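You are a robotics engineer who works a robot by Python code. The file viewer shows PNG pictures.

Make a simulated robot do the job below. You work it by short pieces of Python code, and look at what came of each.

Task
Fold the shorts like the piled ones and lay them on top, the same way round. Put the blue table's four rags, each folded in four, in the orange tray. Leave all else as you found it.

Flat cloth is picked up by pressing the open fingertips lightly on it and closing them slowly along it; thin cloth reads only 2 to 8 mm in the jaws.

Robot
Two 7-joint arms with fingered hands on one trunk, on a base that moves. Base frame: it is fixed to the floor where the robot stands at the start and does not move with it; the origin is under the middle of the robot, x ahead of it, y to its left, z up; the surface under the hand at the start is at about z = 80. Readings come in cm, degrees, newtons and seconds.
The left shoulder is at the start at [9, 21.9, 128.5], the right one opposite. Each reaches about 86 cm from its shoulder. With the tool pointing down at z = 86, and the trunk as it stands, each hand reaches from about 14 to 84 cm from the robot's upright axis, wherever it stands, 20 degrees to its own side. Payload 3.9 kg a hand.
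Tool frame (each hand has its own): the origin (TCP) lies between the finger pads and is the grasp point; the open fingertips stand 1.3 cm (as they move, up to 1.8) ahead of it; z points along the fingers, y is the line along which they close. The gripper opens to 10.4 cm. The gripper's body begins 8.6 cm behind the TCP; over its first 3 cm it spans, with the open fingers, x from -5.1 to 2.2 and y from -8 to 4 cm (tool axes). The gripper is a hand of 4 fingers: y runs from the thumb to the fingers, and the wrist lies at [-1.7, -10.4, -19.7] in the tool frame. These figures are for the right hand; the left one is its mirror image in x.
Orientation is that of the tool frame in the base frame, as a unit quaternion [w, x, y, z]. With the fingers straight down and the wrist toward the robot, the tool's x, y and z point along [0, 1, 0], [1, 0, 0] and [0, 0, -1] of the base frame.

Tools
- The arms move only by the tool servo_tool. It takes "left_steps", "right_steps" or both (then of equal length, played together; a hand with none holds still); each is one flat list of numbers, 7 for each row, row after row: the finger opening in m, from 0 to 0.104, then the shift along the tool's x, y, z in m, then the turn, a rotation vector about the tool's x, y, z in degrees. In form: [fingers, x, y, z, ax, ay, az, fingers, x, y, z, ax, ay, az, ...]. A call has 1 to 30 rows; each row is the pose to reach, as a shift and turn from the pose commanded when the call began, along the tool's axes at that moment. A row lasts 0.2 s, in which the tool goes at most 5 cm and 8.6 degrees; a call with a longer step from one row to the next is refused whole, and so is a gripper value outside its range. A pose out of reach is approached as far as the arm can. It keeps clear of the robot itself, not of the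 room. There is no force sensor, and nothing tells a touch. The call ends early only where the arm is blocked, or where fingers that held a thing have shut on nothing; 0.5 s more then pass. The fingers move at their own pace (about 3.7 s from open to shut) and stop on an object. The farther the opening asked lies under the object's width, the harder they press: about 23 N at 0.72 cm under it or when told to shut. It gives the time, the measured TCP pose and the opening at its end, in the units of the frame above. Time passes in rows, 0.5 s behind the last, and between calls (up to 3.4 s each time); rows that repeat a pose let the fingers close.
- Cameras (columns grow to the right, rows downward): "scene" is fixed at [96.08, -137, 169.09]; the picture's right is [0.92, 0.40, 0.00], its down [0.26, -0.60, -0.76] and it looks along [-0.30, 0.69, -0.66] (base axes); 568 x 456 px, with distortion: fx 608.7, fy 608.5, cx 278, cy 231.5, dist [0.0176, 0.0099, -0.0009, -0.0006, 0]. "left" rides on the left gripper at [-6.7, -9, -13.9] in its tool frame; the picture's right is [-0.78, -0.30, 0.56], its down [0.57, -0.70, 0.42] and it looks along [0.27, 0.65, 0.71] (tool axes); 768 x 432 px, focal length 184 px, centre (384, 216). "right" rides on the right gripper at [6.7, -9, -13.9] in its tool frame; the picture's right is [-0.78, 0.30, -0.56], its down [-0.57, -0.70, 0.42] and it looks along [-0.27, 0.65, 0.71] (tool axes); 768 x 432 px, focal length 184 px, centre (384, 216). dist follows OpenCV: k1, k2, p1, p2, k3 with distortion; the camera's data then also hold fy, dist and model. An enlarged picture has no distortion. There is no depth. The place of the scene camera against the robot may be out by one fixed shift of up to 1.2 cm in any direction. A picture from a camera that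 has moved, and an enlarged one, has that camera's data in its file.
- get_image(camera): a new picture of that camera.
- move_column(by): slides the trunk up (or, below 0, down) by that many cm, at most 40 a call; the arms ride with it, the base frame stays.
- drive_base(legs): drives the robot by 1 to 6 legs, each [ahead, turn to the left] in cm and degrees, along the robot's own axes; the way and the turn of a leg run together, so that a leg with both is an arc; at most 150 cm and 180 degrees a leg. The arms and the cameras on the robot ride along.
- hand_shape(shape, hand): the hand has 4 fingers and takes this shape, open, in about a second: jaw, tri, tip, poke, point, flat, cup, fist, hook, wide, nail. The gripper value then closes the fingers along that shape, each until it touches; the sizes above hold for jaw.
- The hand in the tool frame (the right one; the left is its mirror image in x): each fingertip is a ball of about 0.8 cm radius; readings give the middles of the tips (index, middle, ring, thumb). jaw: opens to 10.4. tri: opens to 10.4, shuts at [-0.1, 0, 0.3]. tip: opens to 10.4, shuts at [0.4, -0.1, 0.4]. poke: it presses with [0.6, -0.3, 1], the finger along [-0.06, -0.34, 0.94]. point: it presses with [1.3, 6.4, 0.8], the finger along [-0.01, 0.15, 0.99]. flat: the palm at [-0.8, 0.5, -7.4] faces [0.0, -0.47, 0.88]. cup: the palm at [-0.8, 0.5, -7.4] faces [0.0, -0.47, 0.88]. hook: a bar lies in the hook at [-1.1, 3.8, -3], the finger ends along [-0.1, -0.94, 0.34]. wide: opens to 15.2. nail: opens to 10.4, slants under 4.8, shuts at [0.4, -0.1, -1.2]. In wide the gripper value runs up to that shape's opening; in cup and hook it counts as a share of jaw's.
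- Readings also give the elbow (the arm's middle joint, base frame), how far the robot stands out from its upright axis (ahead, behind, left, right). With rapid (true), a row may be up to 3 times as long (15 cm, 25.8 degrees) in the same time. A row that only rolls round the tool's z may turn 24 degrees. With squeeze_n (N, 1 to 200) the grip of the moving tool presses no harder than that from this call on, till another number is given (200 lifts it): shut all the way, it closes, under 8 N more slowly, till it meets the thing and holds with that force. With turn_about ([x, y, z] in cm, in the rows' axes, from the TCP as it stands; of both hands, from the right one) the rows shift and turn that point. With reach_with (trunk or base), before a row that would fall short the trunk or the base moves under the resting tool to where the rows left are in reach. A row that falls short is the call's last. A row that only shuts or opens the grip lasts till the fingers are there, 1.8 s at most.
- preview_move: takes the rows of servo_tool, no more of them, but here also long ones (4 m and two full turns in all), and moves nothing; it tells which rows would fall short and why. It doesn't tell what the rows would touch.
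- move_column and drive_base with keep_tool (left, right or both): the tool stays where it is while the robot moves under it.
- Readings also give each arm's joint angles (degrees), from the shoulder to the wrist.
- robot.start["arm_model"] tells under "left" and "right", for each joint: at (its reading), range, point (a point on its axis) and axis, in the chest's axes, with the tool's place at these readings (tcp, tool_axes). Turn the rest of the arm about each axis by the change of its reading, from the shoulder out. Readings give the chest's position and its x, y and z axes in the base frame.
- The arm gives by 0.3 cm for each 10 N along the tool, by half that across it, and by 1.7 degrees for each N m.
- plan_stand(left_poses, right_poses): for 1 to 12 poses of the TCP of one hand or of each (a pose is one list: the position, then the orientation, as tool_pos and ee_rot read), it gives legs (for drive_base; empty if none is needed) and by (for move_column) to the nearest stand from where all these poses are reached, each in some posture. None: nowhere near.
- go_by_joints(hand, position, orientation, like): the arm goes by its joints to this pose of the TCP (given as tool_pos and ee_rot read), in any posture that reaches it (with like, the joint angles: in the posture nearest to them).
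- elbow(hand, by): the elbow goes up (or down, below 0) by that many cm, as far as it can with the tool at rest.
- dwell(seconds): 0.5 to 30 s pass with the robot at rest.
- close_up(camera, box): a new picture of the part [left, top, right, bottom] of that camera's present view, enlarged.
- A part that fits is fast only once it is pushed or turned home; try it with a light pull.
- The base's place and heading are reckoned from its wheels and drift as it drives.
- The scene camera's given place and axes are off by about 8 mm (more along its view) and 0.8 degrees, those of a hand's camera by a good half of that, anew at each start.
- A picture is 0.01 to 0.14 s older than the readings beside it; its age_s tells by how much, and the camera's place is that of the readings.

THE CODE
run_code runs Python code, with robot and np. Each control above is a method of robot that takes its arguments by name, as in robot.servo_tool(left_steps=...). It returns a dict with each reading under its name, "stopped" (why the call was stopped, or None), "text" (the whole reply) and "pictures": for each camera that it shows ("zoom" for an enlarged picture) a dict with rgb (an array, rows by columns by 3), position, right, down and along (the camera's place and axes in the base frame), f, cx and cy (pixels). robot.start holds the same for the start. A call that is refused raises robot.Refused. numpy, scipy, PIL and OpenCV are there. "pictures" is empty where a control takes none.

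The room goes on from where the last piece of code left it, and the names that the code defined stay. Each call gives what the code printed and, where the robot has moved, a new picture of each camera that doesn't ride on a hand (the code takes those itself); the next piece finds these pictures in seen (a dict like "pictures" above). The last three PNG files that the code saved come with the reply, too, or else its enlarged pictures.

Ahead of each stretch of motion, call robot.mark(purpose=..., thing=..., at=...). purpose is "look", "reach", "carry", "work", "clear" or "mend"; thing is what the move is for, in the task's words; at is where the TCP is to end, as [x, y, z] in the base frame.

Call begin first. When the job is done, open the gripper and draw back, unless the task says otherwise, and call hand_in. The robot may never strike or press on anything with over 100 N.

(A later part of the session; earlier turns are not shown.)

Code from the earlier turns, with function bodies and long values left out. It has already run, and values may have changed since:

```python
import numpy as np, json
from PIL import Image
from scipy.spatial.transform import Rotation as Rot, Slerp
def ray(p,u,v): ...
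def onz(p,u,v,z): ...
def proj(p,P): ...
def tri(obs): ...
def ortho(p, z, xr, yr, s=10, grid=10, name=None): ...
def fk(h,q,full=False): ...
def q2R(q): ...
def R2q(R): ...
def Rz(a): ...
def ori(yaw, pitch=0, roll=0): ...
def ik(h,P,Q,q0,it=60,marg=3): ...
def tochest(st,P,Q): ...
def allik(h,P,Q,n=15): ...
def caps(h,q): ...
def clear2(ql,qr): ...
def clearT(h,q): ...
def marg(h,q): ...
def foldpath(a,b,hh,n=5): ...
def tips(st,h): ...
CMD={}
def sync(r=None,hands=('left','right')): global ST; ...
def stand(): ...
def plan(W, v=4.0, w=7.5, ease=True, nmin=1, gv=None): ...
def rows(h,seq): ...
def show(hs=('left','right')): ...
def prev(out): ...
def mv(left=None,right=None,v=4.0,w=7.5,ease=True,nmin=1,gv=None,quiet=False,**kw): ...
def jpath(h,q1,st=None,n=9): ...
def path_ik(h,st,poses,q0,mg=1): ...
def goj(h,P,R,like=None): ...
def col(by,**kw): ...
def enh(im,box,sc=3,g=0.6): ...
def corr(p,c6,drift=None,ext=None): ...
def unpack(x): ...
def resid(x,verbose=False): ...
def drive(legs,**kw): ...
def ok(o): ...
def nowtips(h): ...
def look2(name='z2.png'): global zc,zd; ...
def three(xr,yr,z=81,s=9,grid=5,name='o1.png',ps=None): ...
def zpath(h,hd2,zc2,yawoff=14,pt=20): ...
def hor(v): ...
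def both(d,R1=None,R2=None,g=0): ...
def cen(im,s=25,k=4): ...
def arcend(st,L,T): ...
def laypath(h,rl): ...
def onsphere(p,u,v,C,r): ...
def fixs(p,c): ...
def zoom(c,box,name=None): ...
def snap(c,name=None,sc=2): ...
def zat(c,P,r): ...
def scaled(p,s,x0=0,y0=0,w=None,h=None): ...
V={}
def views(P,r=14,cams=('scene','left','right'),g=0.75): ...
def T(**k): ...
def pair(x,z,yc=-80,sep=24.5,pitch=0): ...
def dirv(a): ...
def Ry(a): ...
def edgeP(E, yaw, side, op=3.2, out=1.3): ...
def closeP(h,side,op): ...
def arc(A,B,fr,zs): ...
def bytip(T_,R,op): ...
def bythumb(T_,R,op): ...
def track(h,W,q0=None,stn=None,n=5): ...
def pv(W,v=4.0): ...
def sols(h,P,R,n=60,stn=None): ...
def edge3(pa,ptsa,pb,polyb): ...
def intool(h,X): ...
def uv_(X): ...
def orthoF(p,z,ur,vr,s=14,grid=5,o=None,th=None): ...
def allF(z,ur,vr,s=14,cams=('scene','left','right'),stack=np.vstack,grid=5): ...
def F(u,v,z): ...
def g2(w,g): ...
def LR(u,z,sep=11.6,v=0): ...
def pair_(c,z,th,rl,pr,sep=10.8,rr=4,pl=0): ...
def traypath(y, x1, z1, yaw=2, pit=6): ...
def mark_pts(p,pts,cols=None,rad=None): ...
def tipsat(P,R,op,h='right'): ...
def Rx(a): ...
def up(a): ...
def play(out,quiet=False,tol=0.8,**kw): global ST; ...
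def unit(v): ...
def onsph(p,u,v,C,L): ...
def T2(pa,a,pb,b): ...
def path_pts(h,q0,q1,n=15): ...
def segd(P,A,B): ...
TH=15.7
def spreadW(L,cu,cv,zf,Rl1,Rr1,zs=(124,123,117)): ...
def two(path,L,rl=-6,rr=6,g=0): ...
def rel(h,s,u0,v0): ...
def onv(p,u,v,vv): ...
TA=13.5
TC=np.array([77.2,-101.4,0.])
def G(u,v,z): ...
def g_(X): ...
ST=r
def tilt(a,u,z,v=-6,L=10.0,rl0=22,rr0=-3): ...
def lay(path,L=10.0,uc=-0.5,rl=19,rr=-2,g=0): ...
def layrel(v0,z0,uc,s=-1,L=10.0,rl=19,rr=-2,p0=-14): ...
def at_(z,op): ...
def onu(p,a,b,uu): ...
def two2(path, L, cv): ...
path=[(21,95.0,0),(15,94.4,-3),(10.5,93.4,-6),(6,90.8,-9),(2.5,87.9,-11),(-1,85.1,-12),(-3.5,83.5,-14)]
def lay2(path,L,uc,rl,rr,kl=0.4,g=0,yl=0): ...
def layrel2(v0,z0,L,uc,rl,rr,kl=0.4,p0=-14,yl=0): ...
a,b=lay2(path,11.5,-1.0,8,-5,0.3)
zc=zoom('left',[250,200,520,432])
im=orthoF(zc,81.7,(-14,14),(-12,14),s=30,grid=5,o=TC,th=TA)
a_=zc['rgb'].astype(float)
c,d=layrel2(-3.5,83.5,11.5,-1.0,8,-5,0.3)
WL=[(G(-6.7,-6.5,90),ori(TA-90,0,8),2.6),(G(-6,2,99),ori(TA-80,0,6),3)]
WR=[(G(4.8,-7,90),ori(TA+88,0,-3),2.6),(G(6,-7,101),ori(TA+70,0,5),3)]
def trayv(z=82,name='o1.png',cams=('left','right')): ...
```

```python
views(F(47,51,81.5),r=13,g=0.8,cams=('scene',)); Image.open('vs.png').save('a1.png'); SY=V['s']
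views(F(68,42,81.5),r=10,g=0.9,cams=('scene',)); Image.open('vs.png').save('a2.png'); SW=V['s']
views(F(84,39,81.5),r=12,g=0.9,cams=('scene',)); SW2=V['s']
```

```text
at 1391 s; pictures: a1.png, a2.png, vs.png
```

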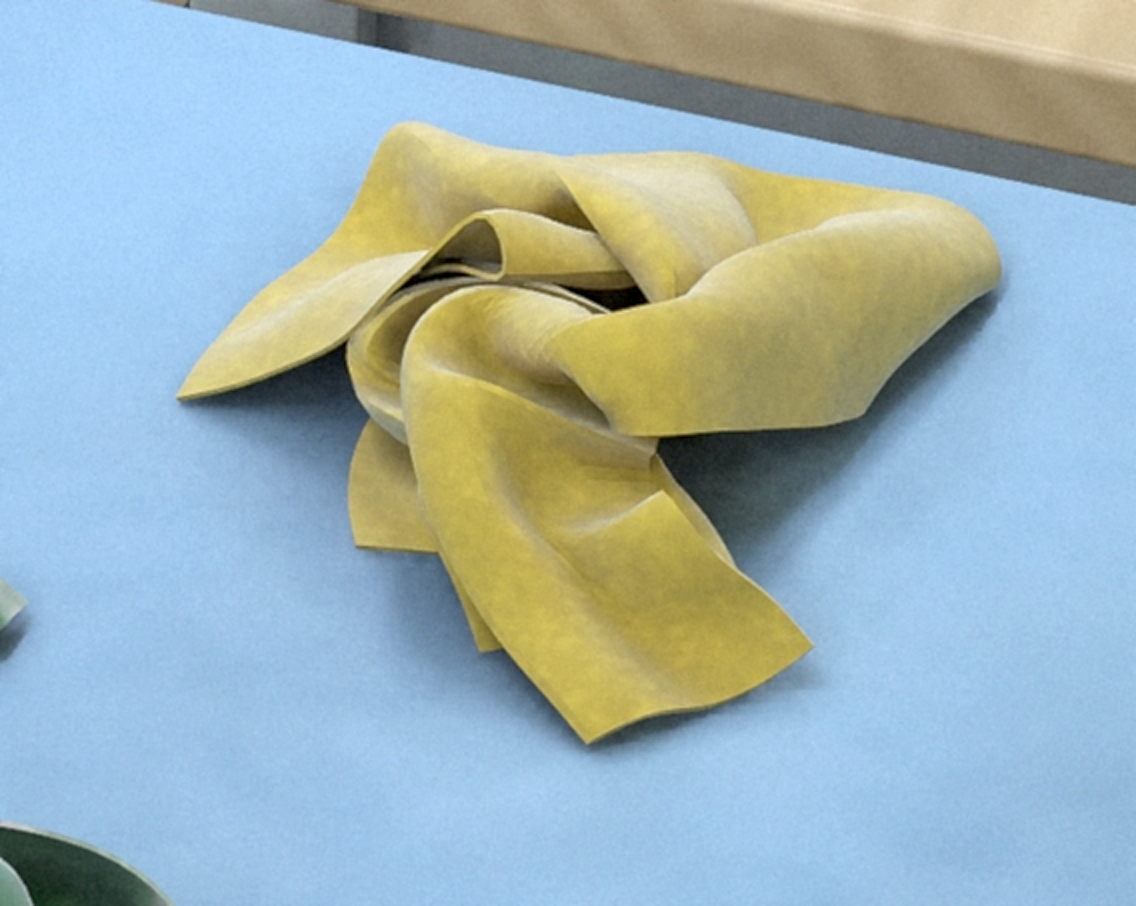

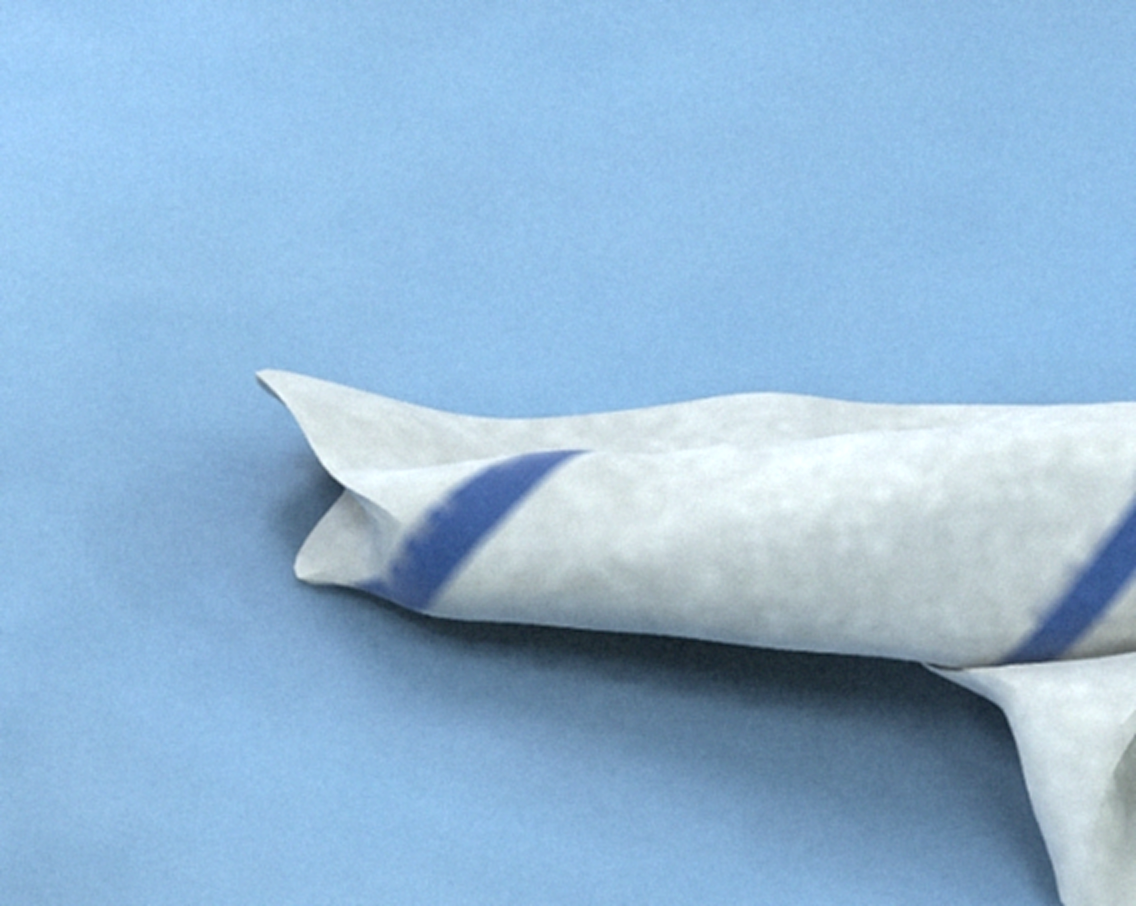

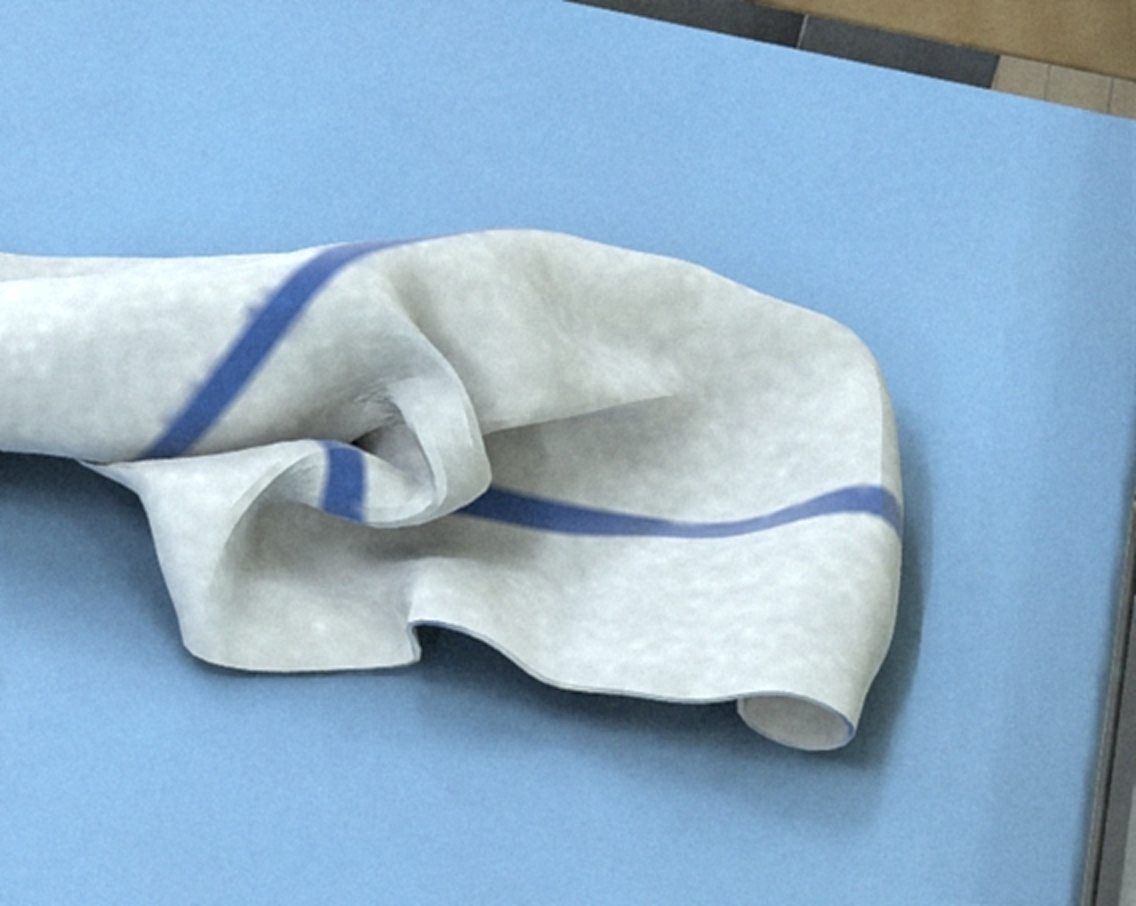

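```python
print(uv_(onz(SW,257,373,82.5)),uv_(onz(SW,297,575,81)))
WL=[(F(48,0,102),ori(TH-55,0,2),3),(F(60,38,92),ori(TH-25,0,0),3.2)]
track('left',WL)
robot.mark(purpose='reach',thing='white rag corner',at=F(63,42,82).tolist())
mv(left=WL); show(['left'])
views(F(64,42,82),r=7,g=1.0,cams=('scene','left'))
```

```text
[62.7 42.  82.5] [63.6 38.5 81. ]
left [ 68. -73. 102.] [ 77  65 -77 132  65 -51  37] 0.0
left [ 70. -33.  92.] [ 54  89 -72 102  91 -32   1] 0.0
left [69.72, -33.13, 92.0] err [ 0.04 -0.05  0.  ] rot 0.3 gap 3.04 q [72, 90, -93, 102, 97, -26, 0] tipz [91.65 91.63 92.04 91.6 ]
left [69.72, -33.13, 92.0] err [ 0.04 -0.05  0.  ] rot 0.3 gap 3.04 q [72, 90, -93, 102, 97, -26, 0] tipz [91.65 91.63 92.04 91.6 ]
at 1396 s; pictures: scene, vs.png, vl.png
```

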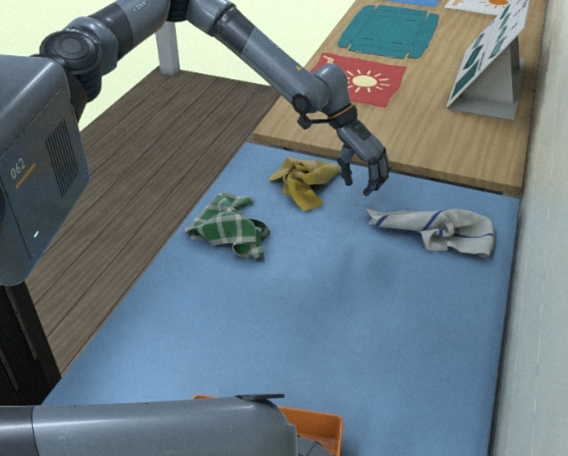

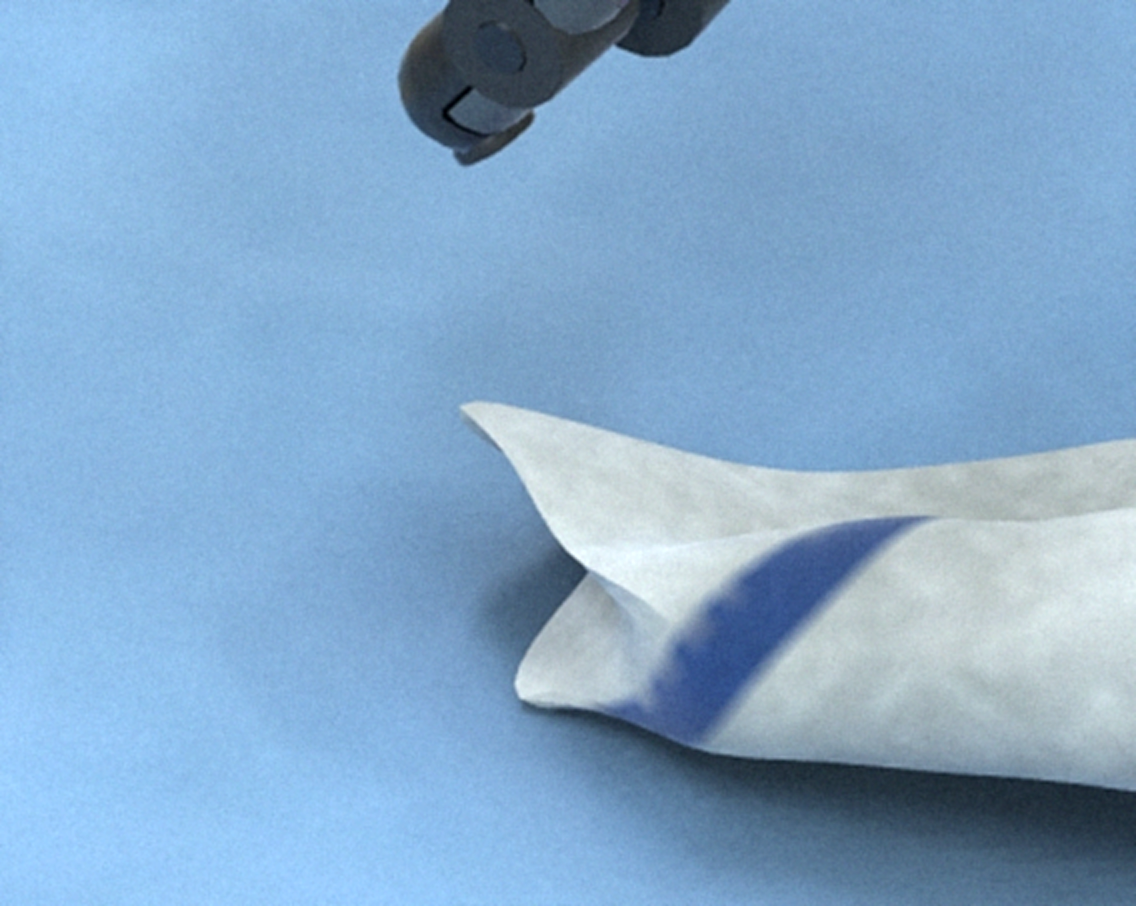

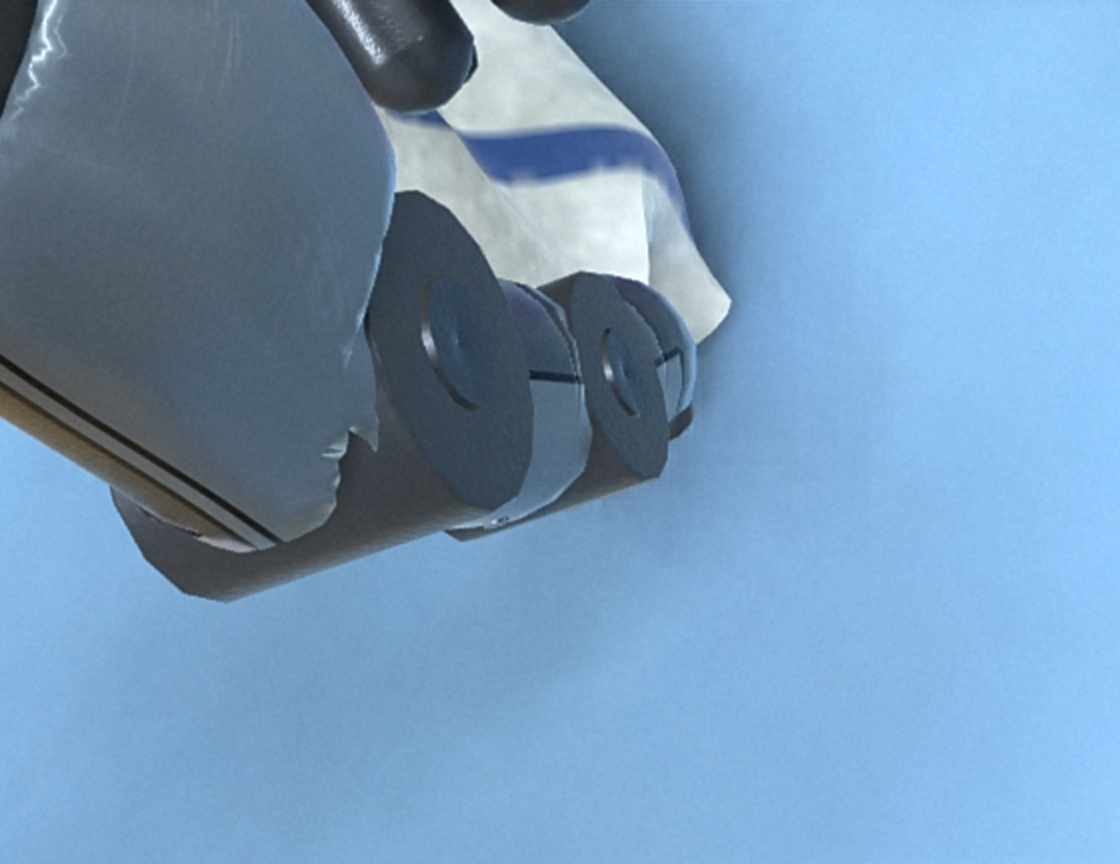

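```python
views(F(48,52,82),r=14,g=0.8,cams=('left',)); Image.open('vl.png').save('a1.png'); LY=V['l']
Rp=ori(TH-85,0,0)
WL=[(F(66,40.5,89),Rp,3.2)]
track('left',WL+[(F(63.5,42,82),Rp,3.2)])
mv(left=WL); show(['left'])
views(F(64,42,82),r=7,g=1.0,cams=('scene','left'))
```

```text
left [ 75. -29.  89.] [ 63  43 -31  25  91 -92 -98] 1.8
left [ 72. -28.  82.] [  65   36  -31    5   89  -88 -112] 2.4
STOPPED None ['left']
clock: 1398.1
left_tool_pos: [74.1, -29.56, 89.45]
left_ee_rot: [0.001, 0.971, 0.239, 0.0]
left_finger_gap: 3.04
left_shape: jaw
left_fingertips: [[-0.89, 2.36, 0.36], [1.14, 2.31, 0.37], [3.2, 2.36, -0.05], [0.01, -2.39, 0.4]]
left_joint angles: [68.8, 45.3, -60.9, 19.7, 120.5, -84.9, -96.0]
left_elbow: [45.7, -42.69, 117.69]
left hand out of reach, approached as far as the arm can: row 9 (row 9: the arm is stretched; short by 0.5 cm and 4.0 degrees)
right_tool_pos: [84.65, -106.97, 100.94]
rig
left [74.1, -29.56, 89.45] err [-0.68 -0.51  0.45] rot 7.0 gap 3.04 q [69, 45, -61, 20, 120, -85, -96] tipz [89.1  89.08 89.5  89.05]
Traceback (most recent call last):
  File "code473", line 5, in <module>
    mv(left=WL); show(['left'])
    ~~^^^^^^^^^
  File "code15", line 72, in mv
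    return play(plan(W,v,w,ease,nmin,gv),quiet,**kw)
  File "code264", line 16, in play
    raise RuntimeError('stopped')
RuntimeError: stopped
at 1398 s; pictures: scene, vl.png, a1.png
```

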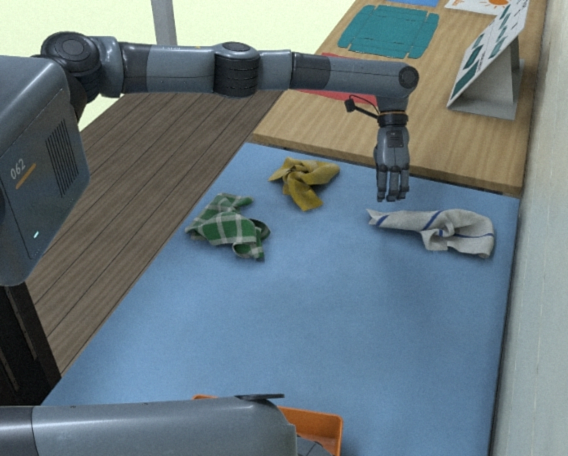

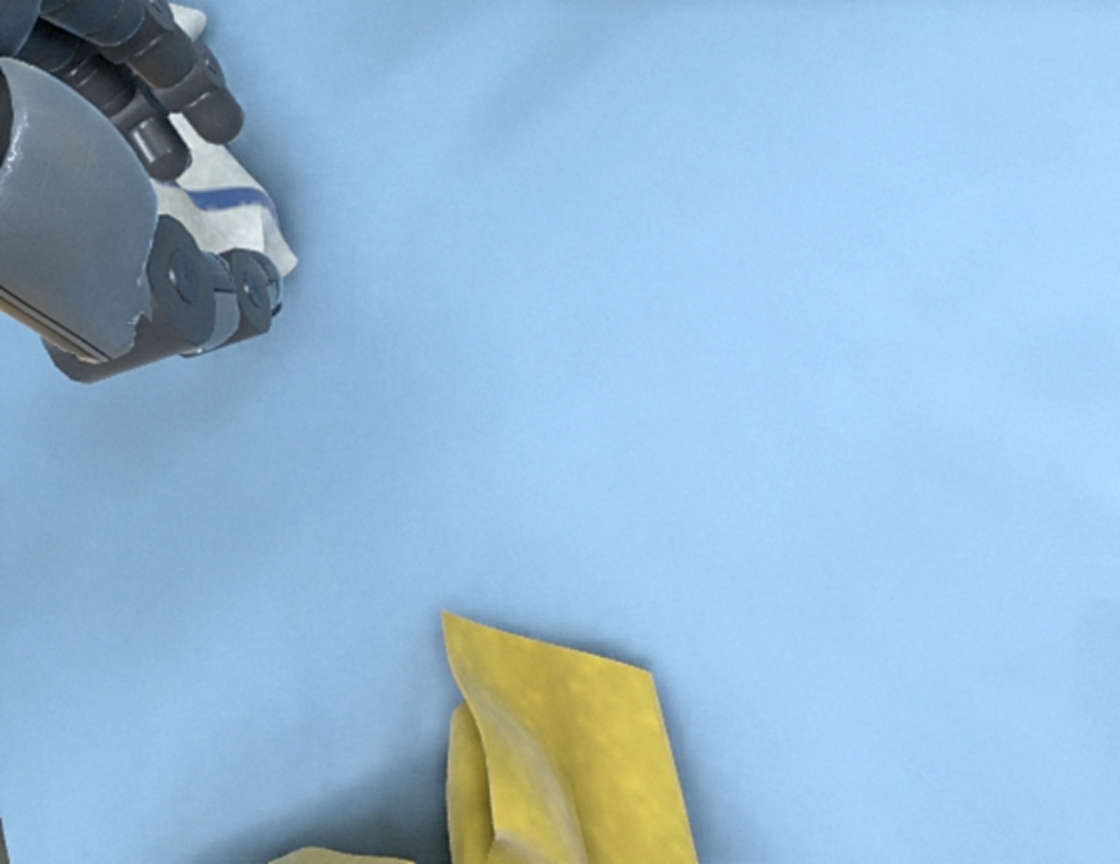

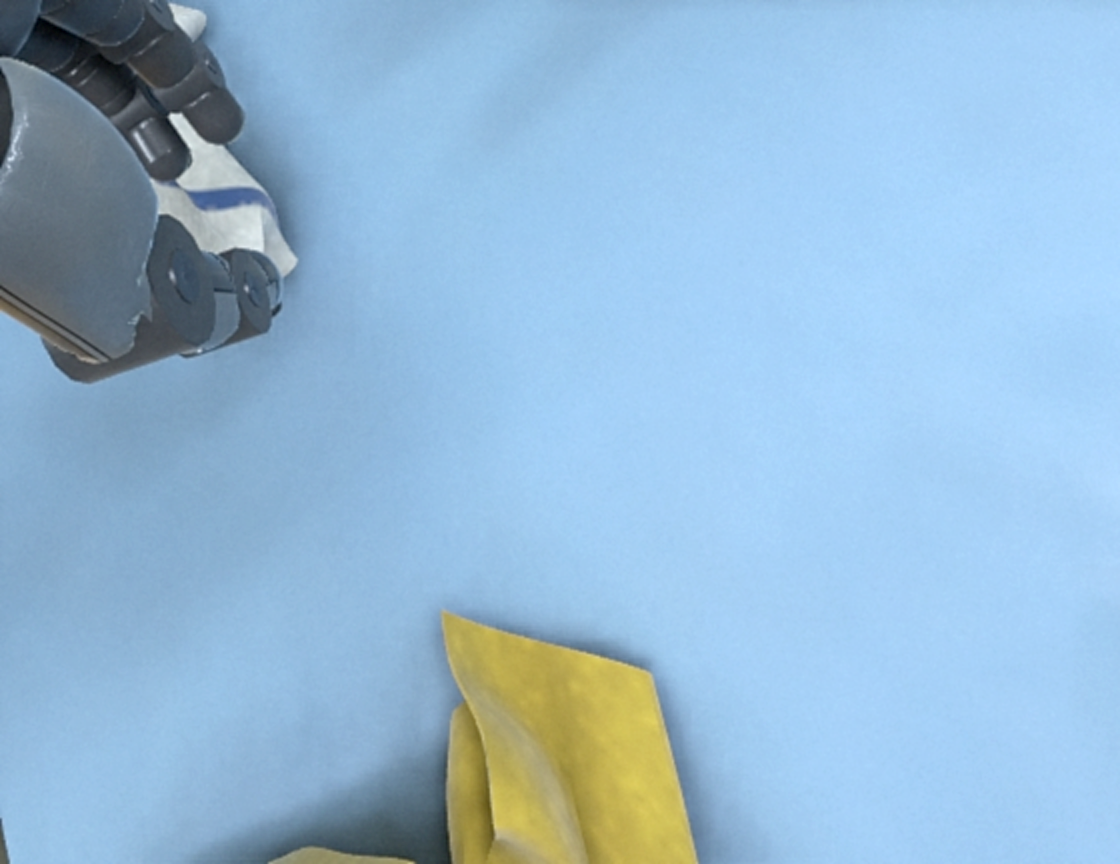

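```python
views(F(64,42,82),r=7,g=1.0,cams=('scene','left'))
```

```text
at 1398 s; pictures: vs.png, vl.png
```

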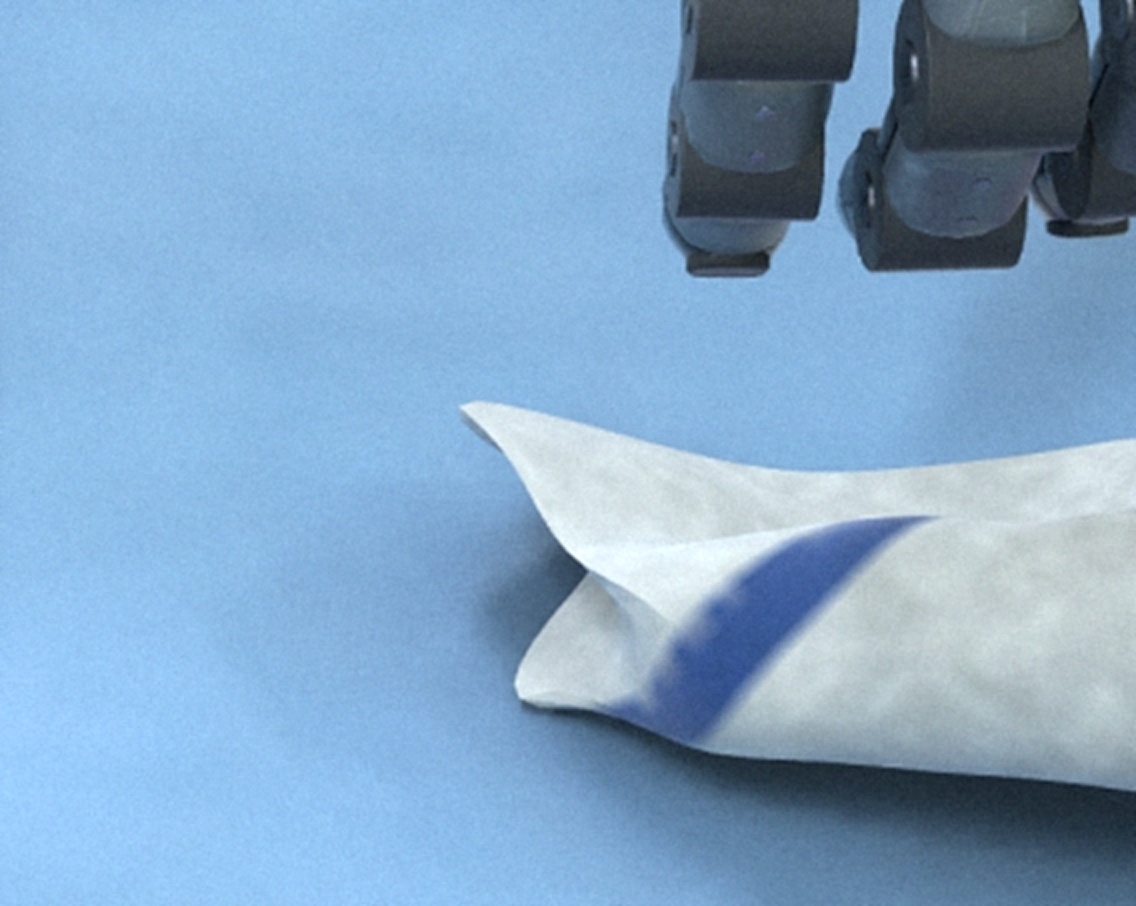

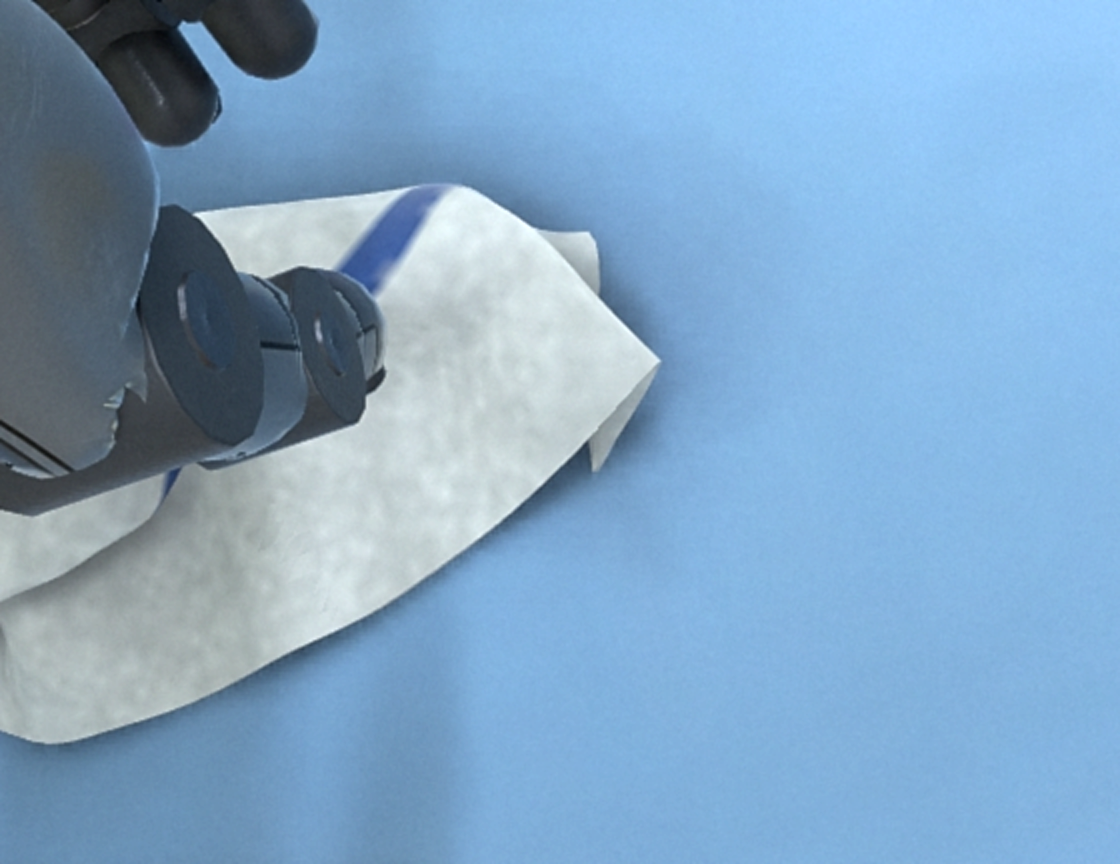

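```python
print('tip',uv_(T(s=(460,407),l=(660,361))))
print('kink',uv_(T(s=(517,690),l=(592,234))))
e_l=[(660,361),(590,440),(500,520),(380,610),(260,668),(150,718),(50,743)]
for X,e in edge3(V['s'],[(560,415),(660,447),(760,468),(900,468),(1100,443)],V['l'],e_l): print('e+',uv_(X),round(e,2))
for X,e in edge3(V['s'],[(510,462),(545,520),(585,568),(630,592)],V['l'],[(660,361),(600,296),(540,232),(470,188),(430,184)]): print('e-',uv_(X),round(e,2))
print(uv_(onz(V['l'],595,471,80.3)),uv_(onz(V['l'],595,471,81)))
```

```text
[ 70.9 -28.3  82.2] [0.25 0.25]
tip [62.5 42.3 82.2]
[ 72.6 -30.9  80.4] [0.23 0.23]
kink [63.4 39.3 80.4]
e+ [63.9 43.1 81.7] 0.01
e+ [65.2 43.4 81.1] 0.01
e+ [66.4 43.8 80.6] 0.01
e+ [68.2 44.3 80.3] 0.01
e+ [70.5 44.9 80.5] 0.01
e- [63.3 40.  83.3] 0.0
e- [63.7 39.4 82.9] 0.0
e- [64.2 38.8 82.7] 0.0
e- [64.7 38.4 82.8] 0.0
[64.4 43.3 80.3] [64.2 43.4 81. ]
at 1398 s; pictures: none, as the robot has not moved
```

```python
Rp=ori(TH+15,24,0)
W=[(F(62,41.5,89),ori(TH-35,10,0),3.2),bythumb(F(59.3,40.7,82.3),Rp,3.2)]
track('left',W+[bythumb(F(62.6,41.4,81.05),Rp,3.2)])
print([uv_(x) for x in tipsat(*bythumb(F(62.6,41.4,81.05),Rp,3.2),h='left')])
```

```text
left [ 71. -29.  89.] [ 32  78 -42  85 112 -37 -40] 0.0
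left [ 70. -30.  84.] [ -1  42 -15  95  -8 -36  58] 0.0
left [ 73. -28.  82.] [  6  40 -17  86  -7 -33  57] 0.0
[array([67.1, 41.7, 82.9]), array([66.6, 43.6, 82.9]), array([65.9, 45.5, 83.3]), array([62.6, 41.4, 81. ])]
at 1398 s; pictures: none, as the robot has not moved
```

```python
r=pv({'left':W})
if 'every row is in reach' in r['text']:
    robot.mark(purpose='reach',thing='white rag corner',at=bythumb(F(62.6,41.4,81.05),Rp,3.2)[0].tolist())
    mv(left=W); 
    views(F(64,41.5,81.5),r=6,g=1.0,cams=('scene','left'))
    for c in 'sl':
        Image.fromarray(mark_pts(V[c],list(tipsat(*bythumb(F(62.6,41.4,81.05),Rp,3.2),h='left')),rad=[0.8]*4)).save(f'v{c}.png')
```

```text
every row is in reach
left fingertips at the last pose, as now bent (base frame): [[72.6, -29.2, 84.1], [71.5, -27.5, 84.1], [70.4, -25.7, 84.5], [68.4, -30.6, 82.3]]
left [70.14, -29.64, 83.52] err [ 0.09 -0.03 -0.03] rot 0.1 gap 3.12 q [-1, 27, -4, 96, -4, -37, 36] tipz [84.15 84.12 84.53 82.18]
at 1402 s; pictures: scene, vs.png, vl.png
```

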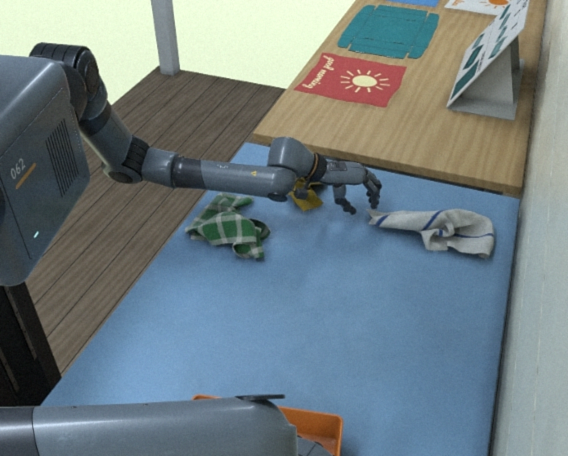

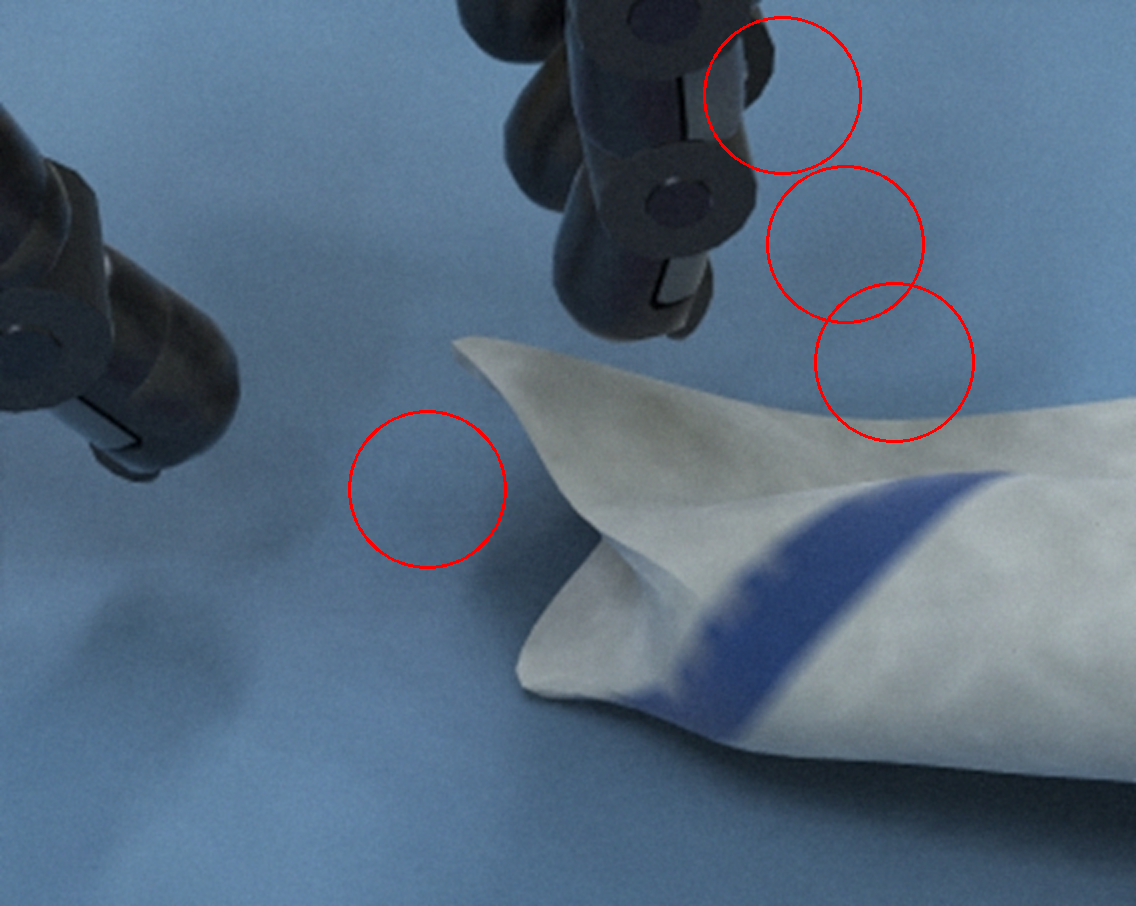

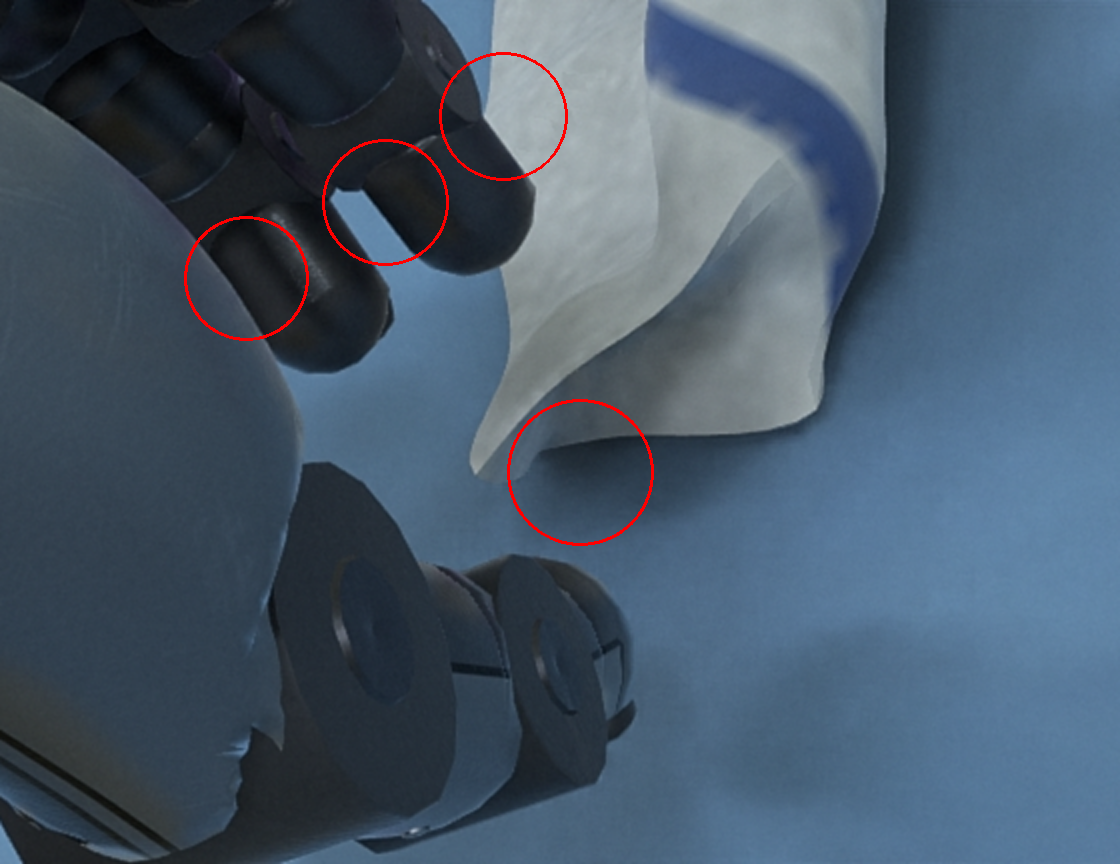

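```python
print(ST['left_elbow'])
W=[bythumb(F(62.5,41.6,81.15),Rp,3.2)]
mv(left=W,v=1.5)
mv(left=[bythumb(F(63.0,41.75,81.15),Rp,0),(None,None,0),(None,None,0)],gv=0.55)
zc=zoom('left',[340,200,460,310]); Image.fromarray(zc['rgb']).save('z1.png')
views(F(64,41.5,81.5),r=6,g=0.9,cams=('scene',))
```

```text
[21.79, -49.49, 95.19]
left [73.03, -27.84, 82.37] err [ 0.14  0.04 -0.03] rot 0.1 gap 3.12 q [6, 27, -4, 87, -3, -34, 35] tipz [83.   82.97 83.38 81.03]
left [72.2, -28.29, 81.7] err [ 0.12  0.06 -0.05] rot 0.1 gap 0.56 q [4, 26, -4, 88, -4, -34, 35] tipz [81.79 81.83 81.79 81.24]
at 1406 s; pictures: scene, z1.png, vs.png
```

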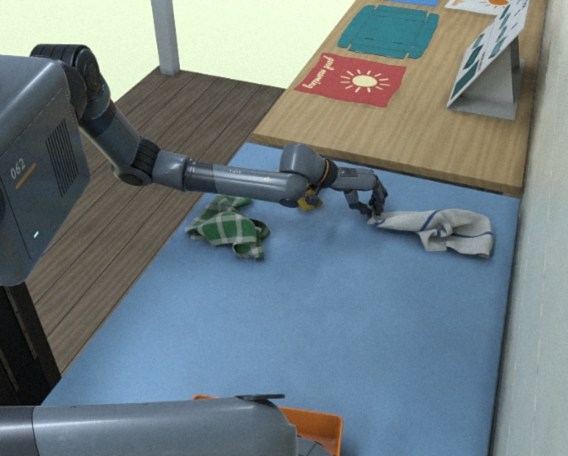

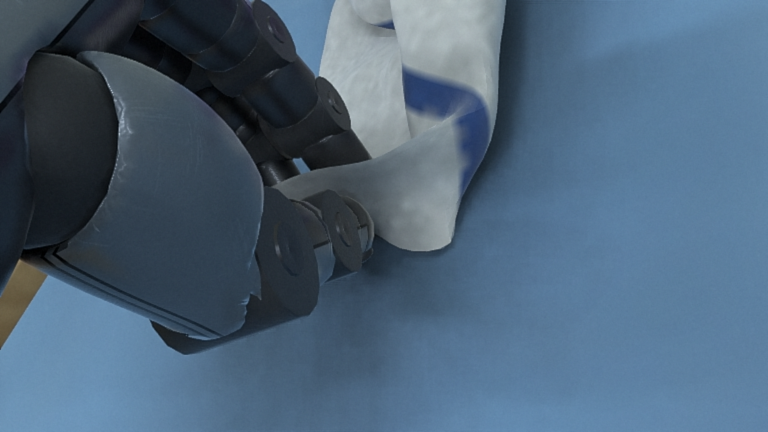

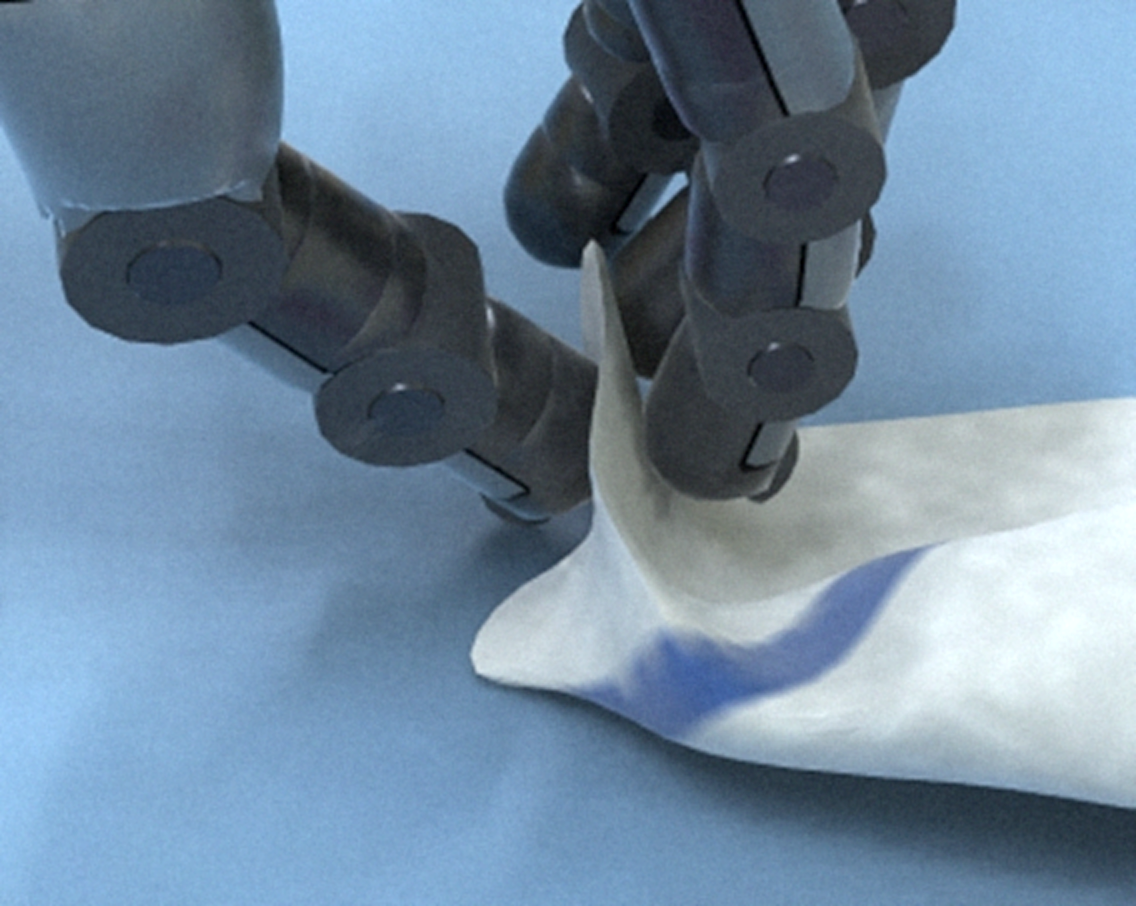

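```python
W=[(F(66,40,94),ori(TH+5,12,0),0),(F(63,32,110),ori(TH-15,4,12),0),(F(58,20,121),ori(TH-32,0,26),0),(F(55,12,124),ori(TH-40,0,32),0)]
track('left',W); pv({'left':W});
```

```text
left [ 75. -30.  94.] [ 17  46  -9  97  30 -59  25] 0.0
left [ 74. -38. 110.] [ 36  65 -19 111  53 -79  20] 0.0
left [ 73. -51. 121.] [ 70  75 -42 123  67 -85  22] 0.0
left [ 72. -59. 124.] [ 92  73 -60 128  70 -82  27] 0.0
every row is in reach
left fingertips at the last pose, as now bent (base frame): [[72.8, -60.5, 123.2], [73.4, -59.0, 124.2], [73.6, -57.5, 125.5], [71.5, -59.4, 123.7]]
at 1406 s; pictures: scene
```

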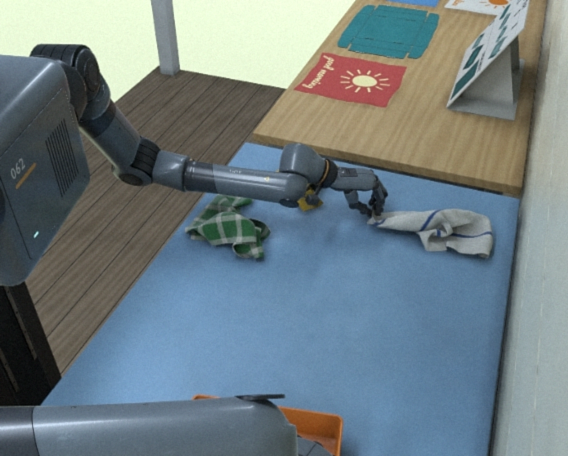

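```python
robot.mark(purpose='work',thing='white rag: hang it by a corner',at=W[-1][0].tolist())
Pr,Rr,_=CMD['right']; Pr1=F(58,-20,104)
sl=Slerp([0,1],Rot.from_matrix([Rr,ori(TH+30,0,45)]))
WR=[(Pr+(Pr1-Pr)*t,sl(t).as_matrix(),3.2) for t in (0.25,0.5,0.75,1)]
track('right',WR)
mv(left=W,right=WR); show()
views(F(55,12,102),r=22,g=0.9)
```

```text
right [  84. -102.  102.] [ 46  82 -39  90 126 -73 -41] 0.0
right [ 84. -98. 102.] [ 37  71 -23  91 117 -76 -22] 0.0
right [ 84. -94. 103.] [ 34  63 -17  92 111 -76  -6] 0.0
right [ 83. -89. 104.] [ 32  57 -14  95 107 -73  10] 0.0
left [72.05, -59.68, 123.87] err [ 0.15 -0.22 -0.13] rot 0.3 gap 0.56 q [70, 55, -35, 125, 56, -101, 18] tipz [123.2  124.32 125.44 123.76]
right [83.37, -89.68, 103.92] err [-0.08 -0.22 -0.08] rot 0.6 gap 3.16 q [66, 81, -67, 92, 146, -52, -9] tipz [104.33 102.88 101.6  103.77]
left [72.05, -59.68, 123.87] err [ 0.15 -0.22 -0.13] rot 0.3 gap 0.56 q [70, 55, -35, 125, 56, -101, 18] tipz [123.2  124.32 125.44 123.76]
right [83.37, -89.68, 103.92] err [-0.08 -0.22 -0.08] rot 0.6 gap 3.16 q [66, 81, -67, 92, 146, -52, -9] tipz [104.33 102.88 101.6  103.77]
at 1412 s; pictures: scene, vs.png, vl.png, vr.png
```

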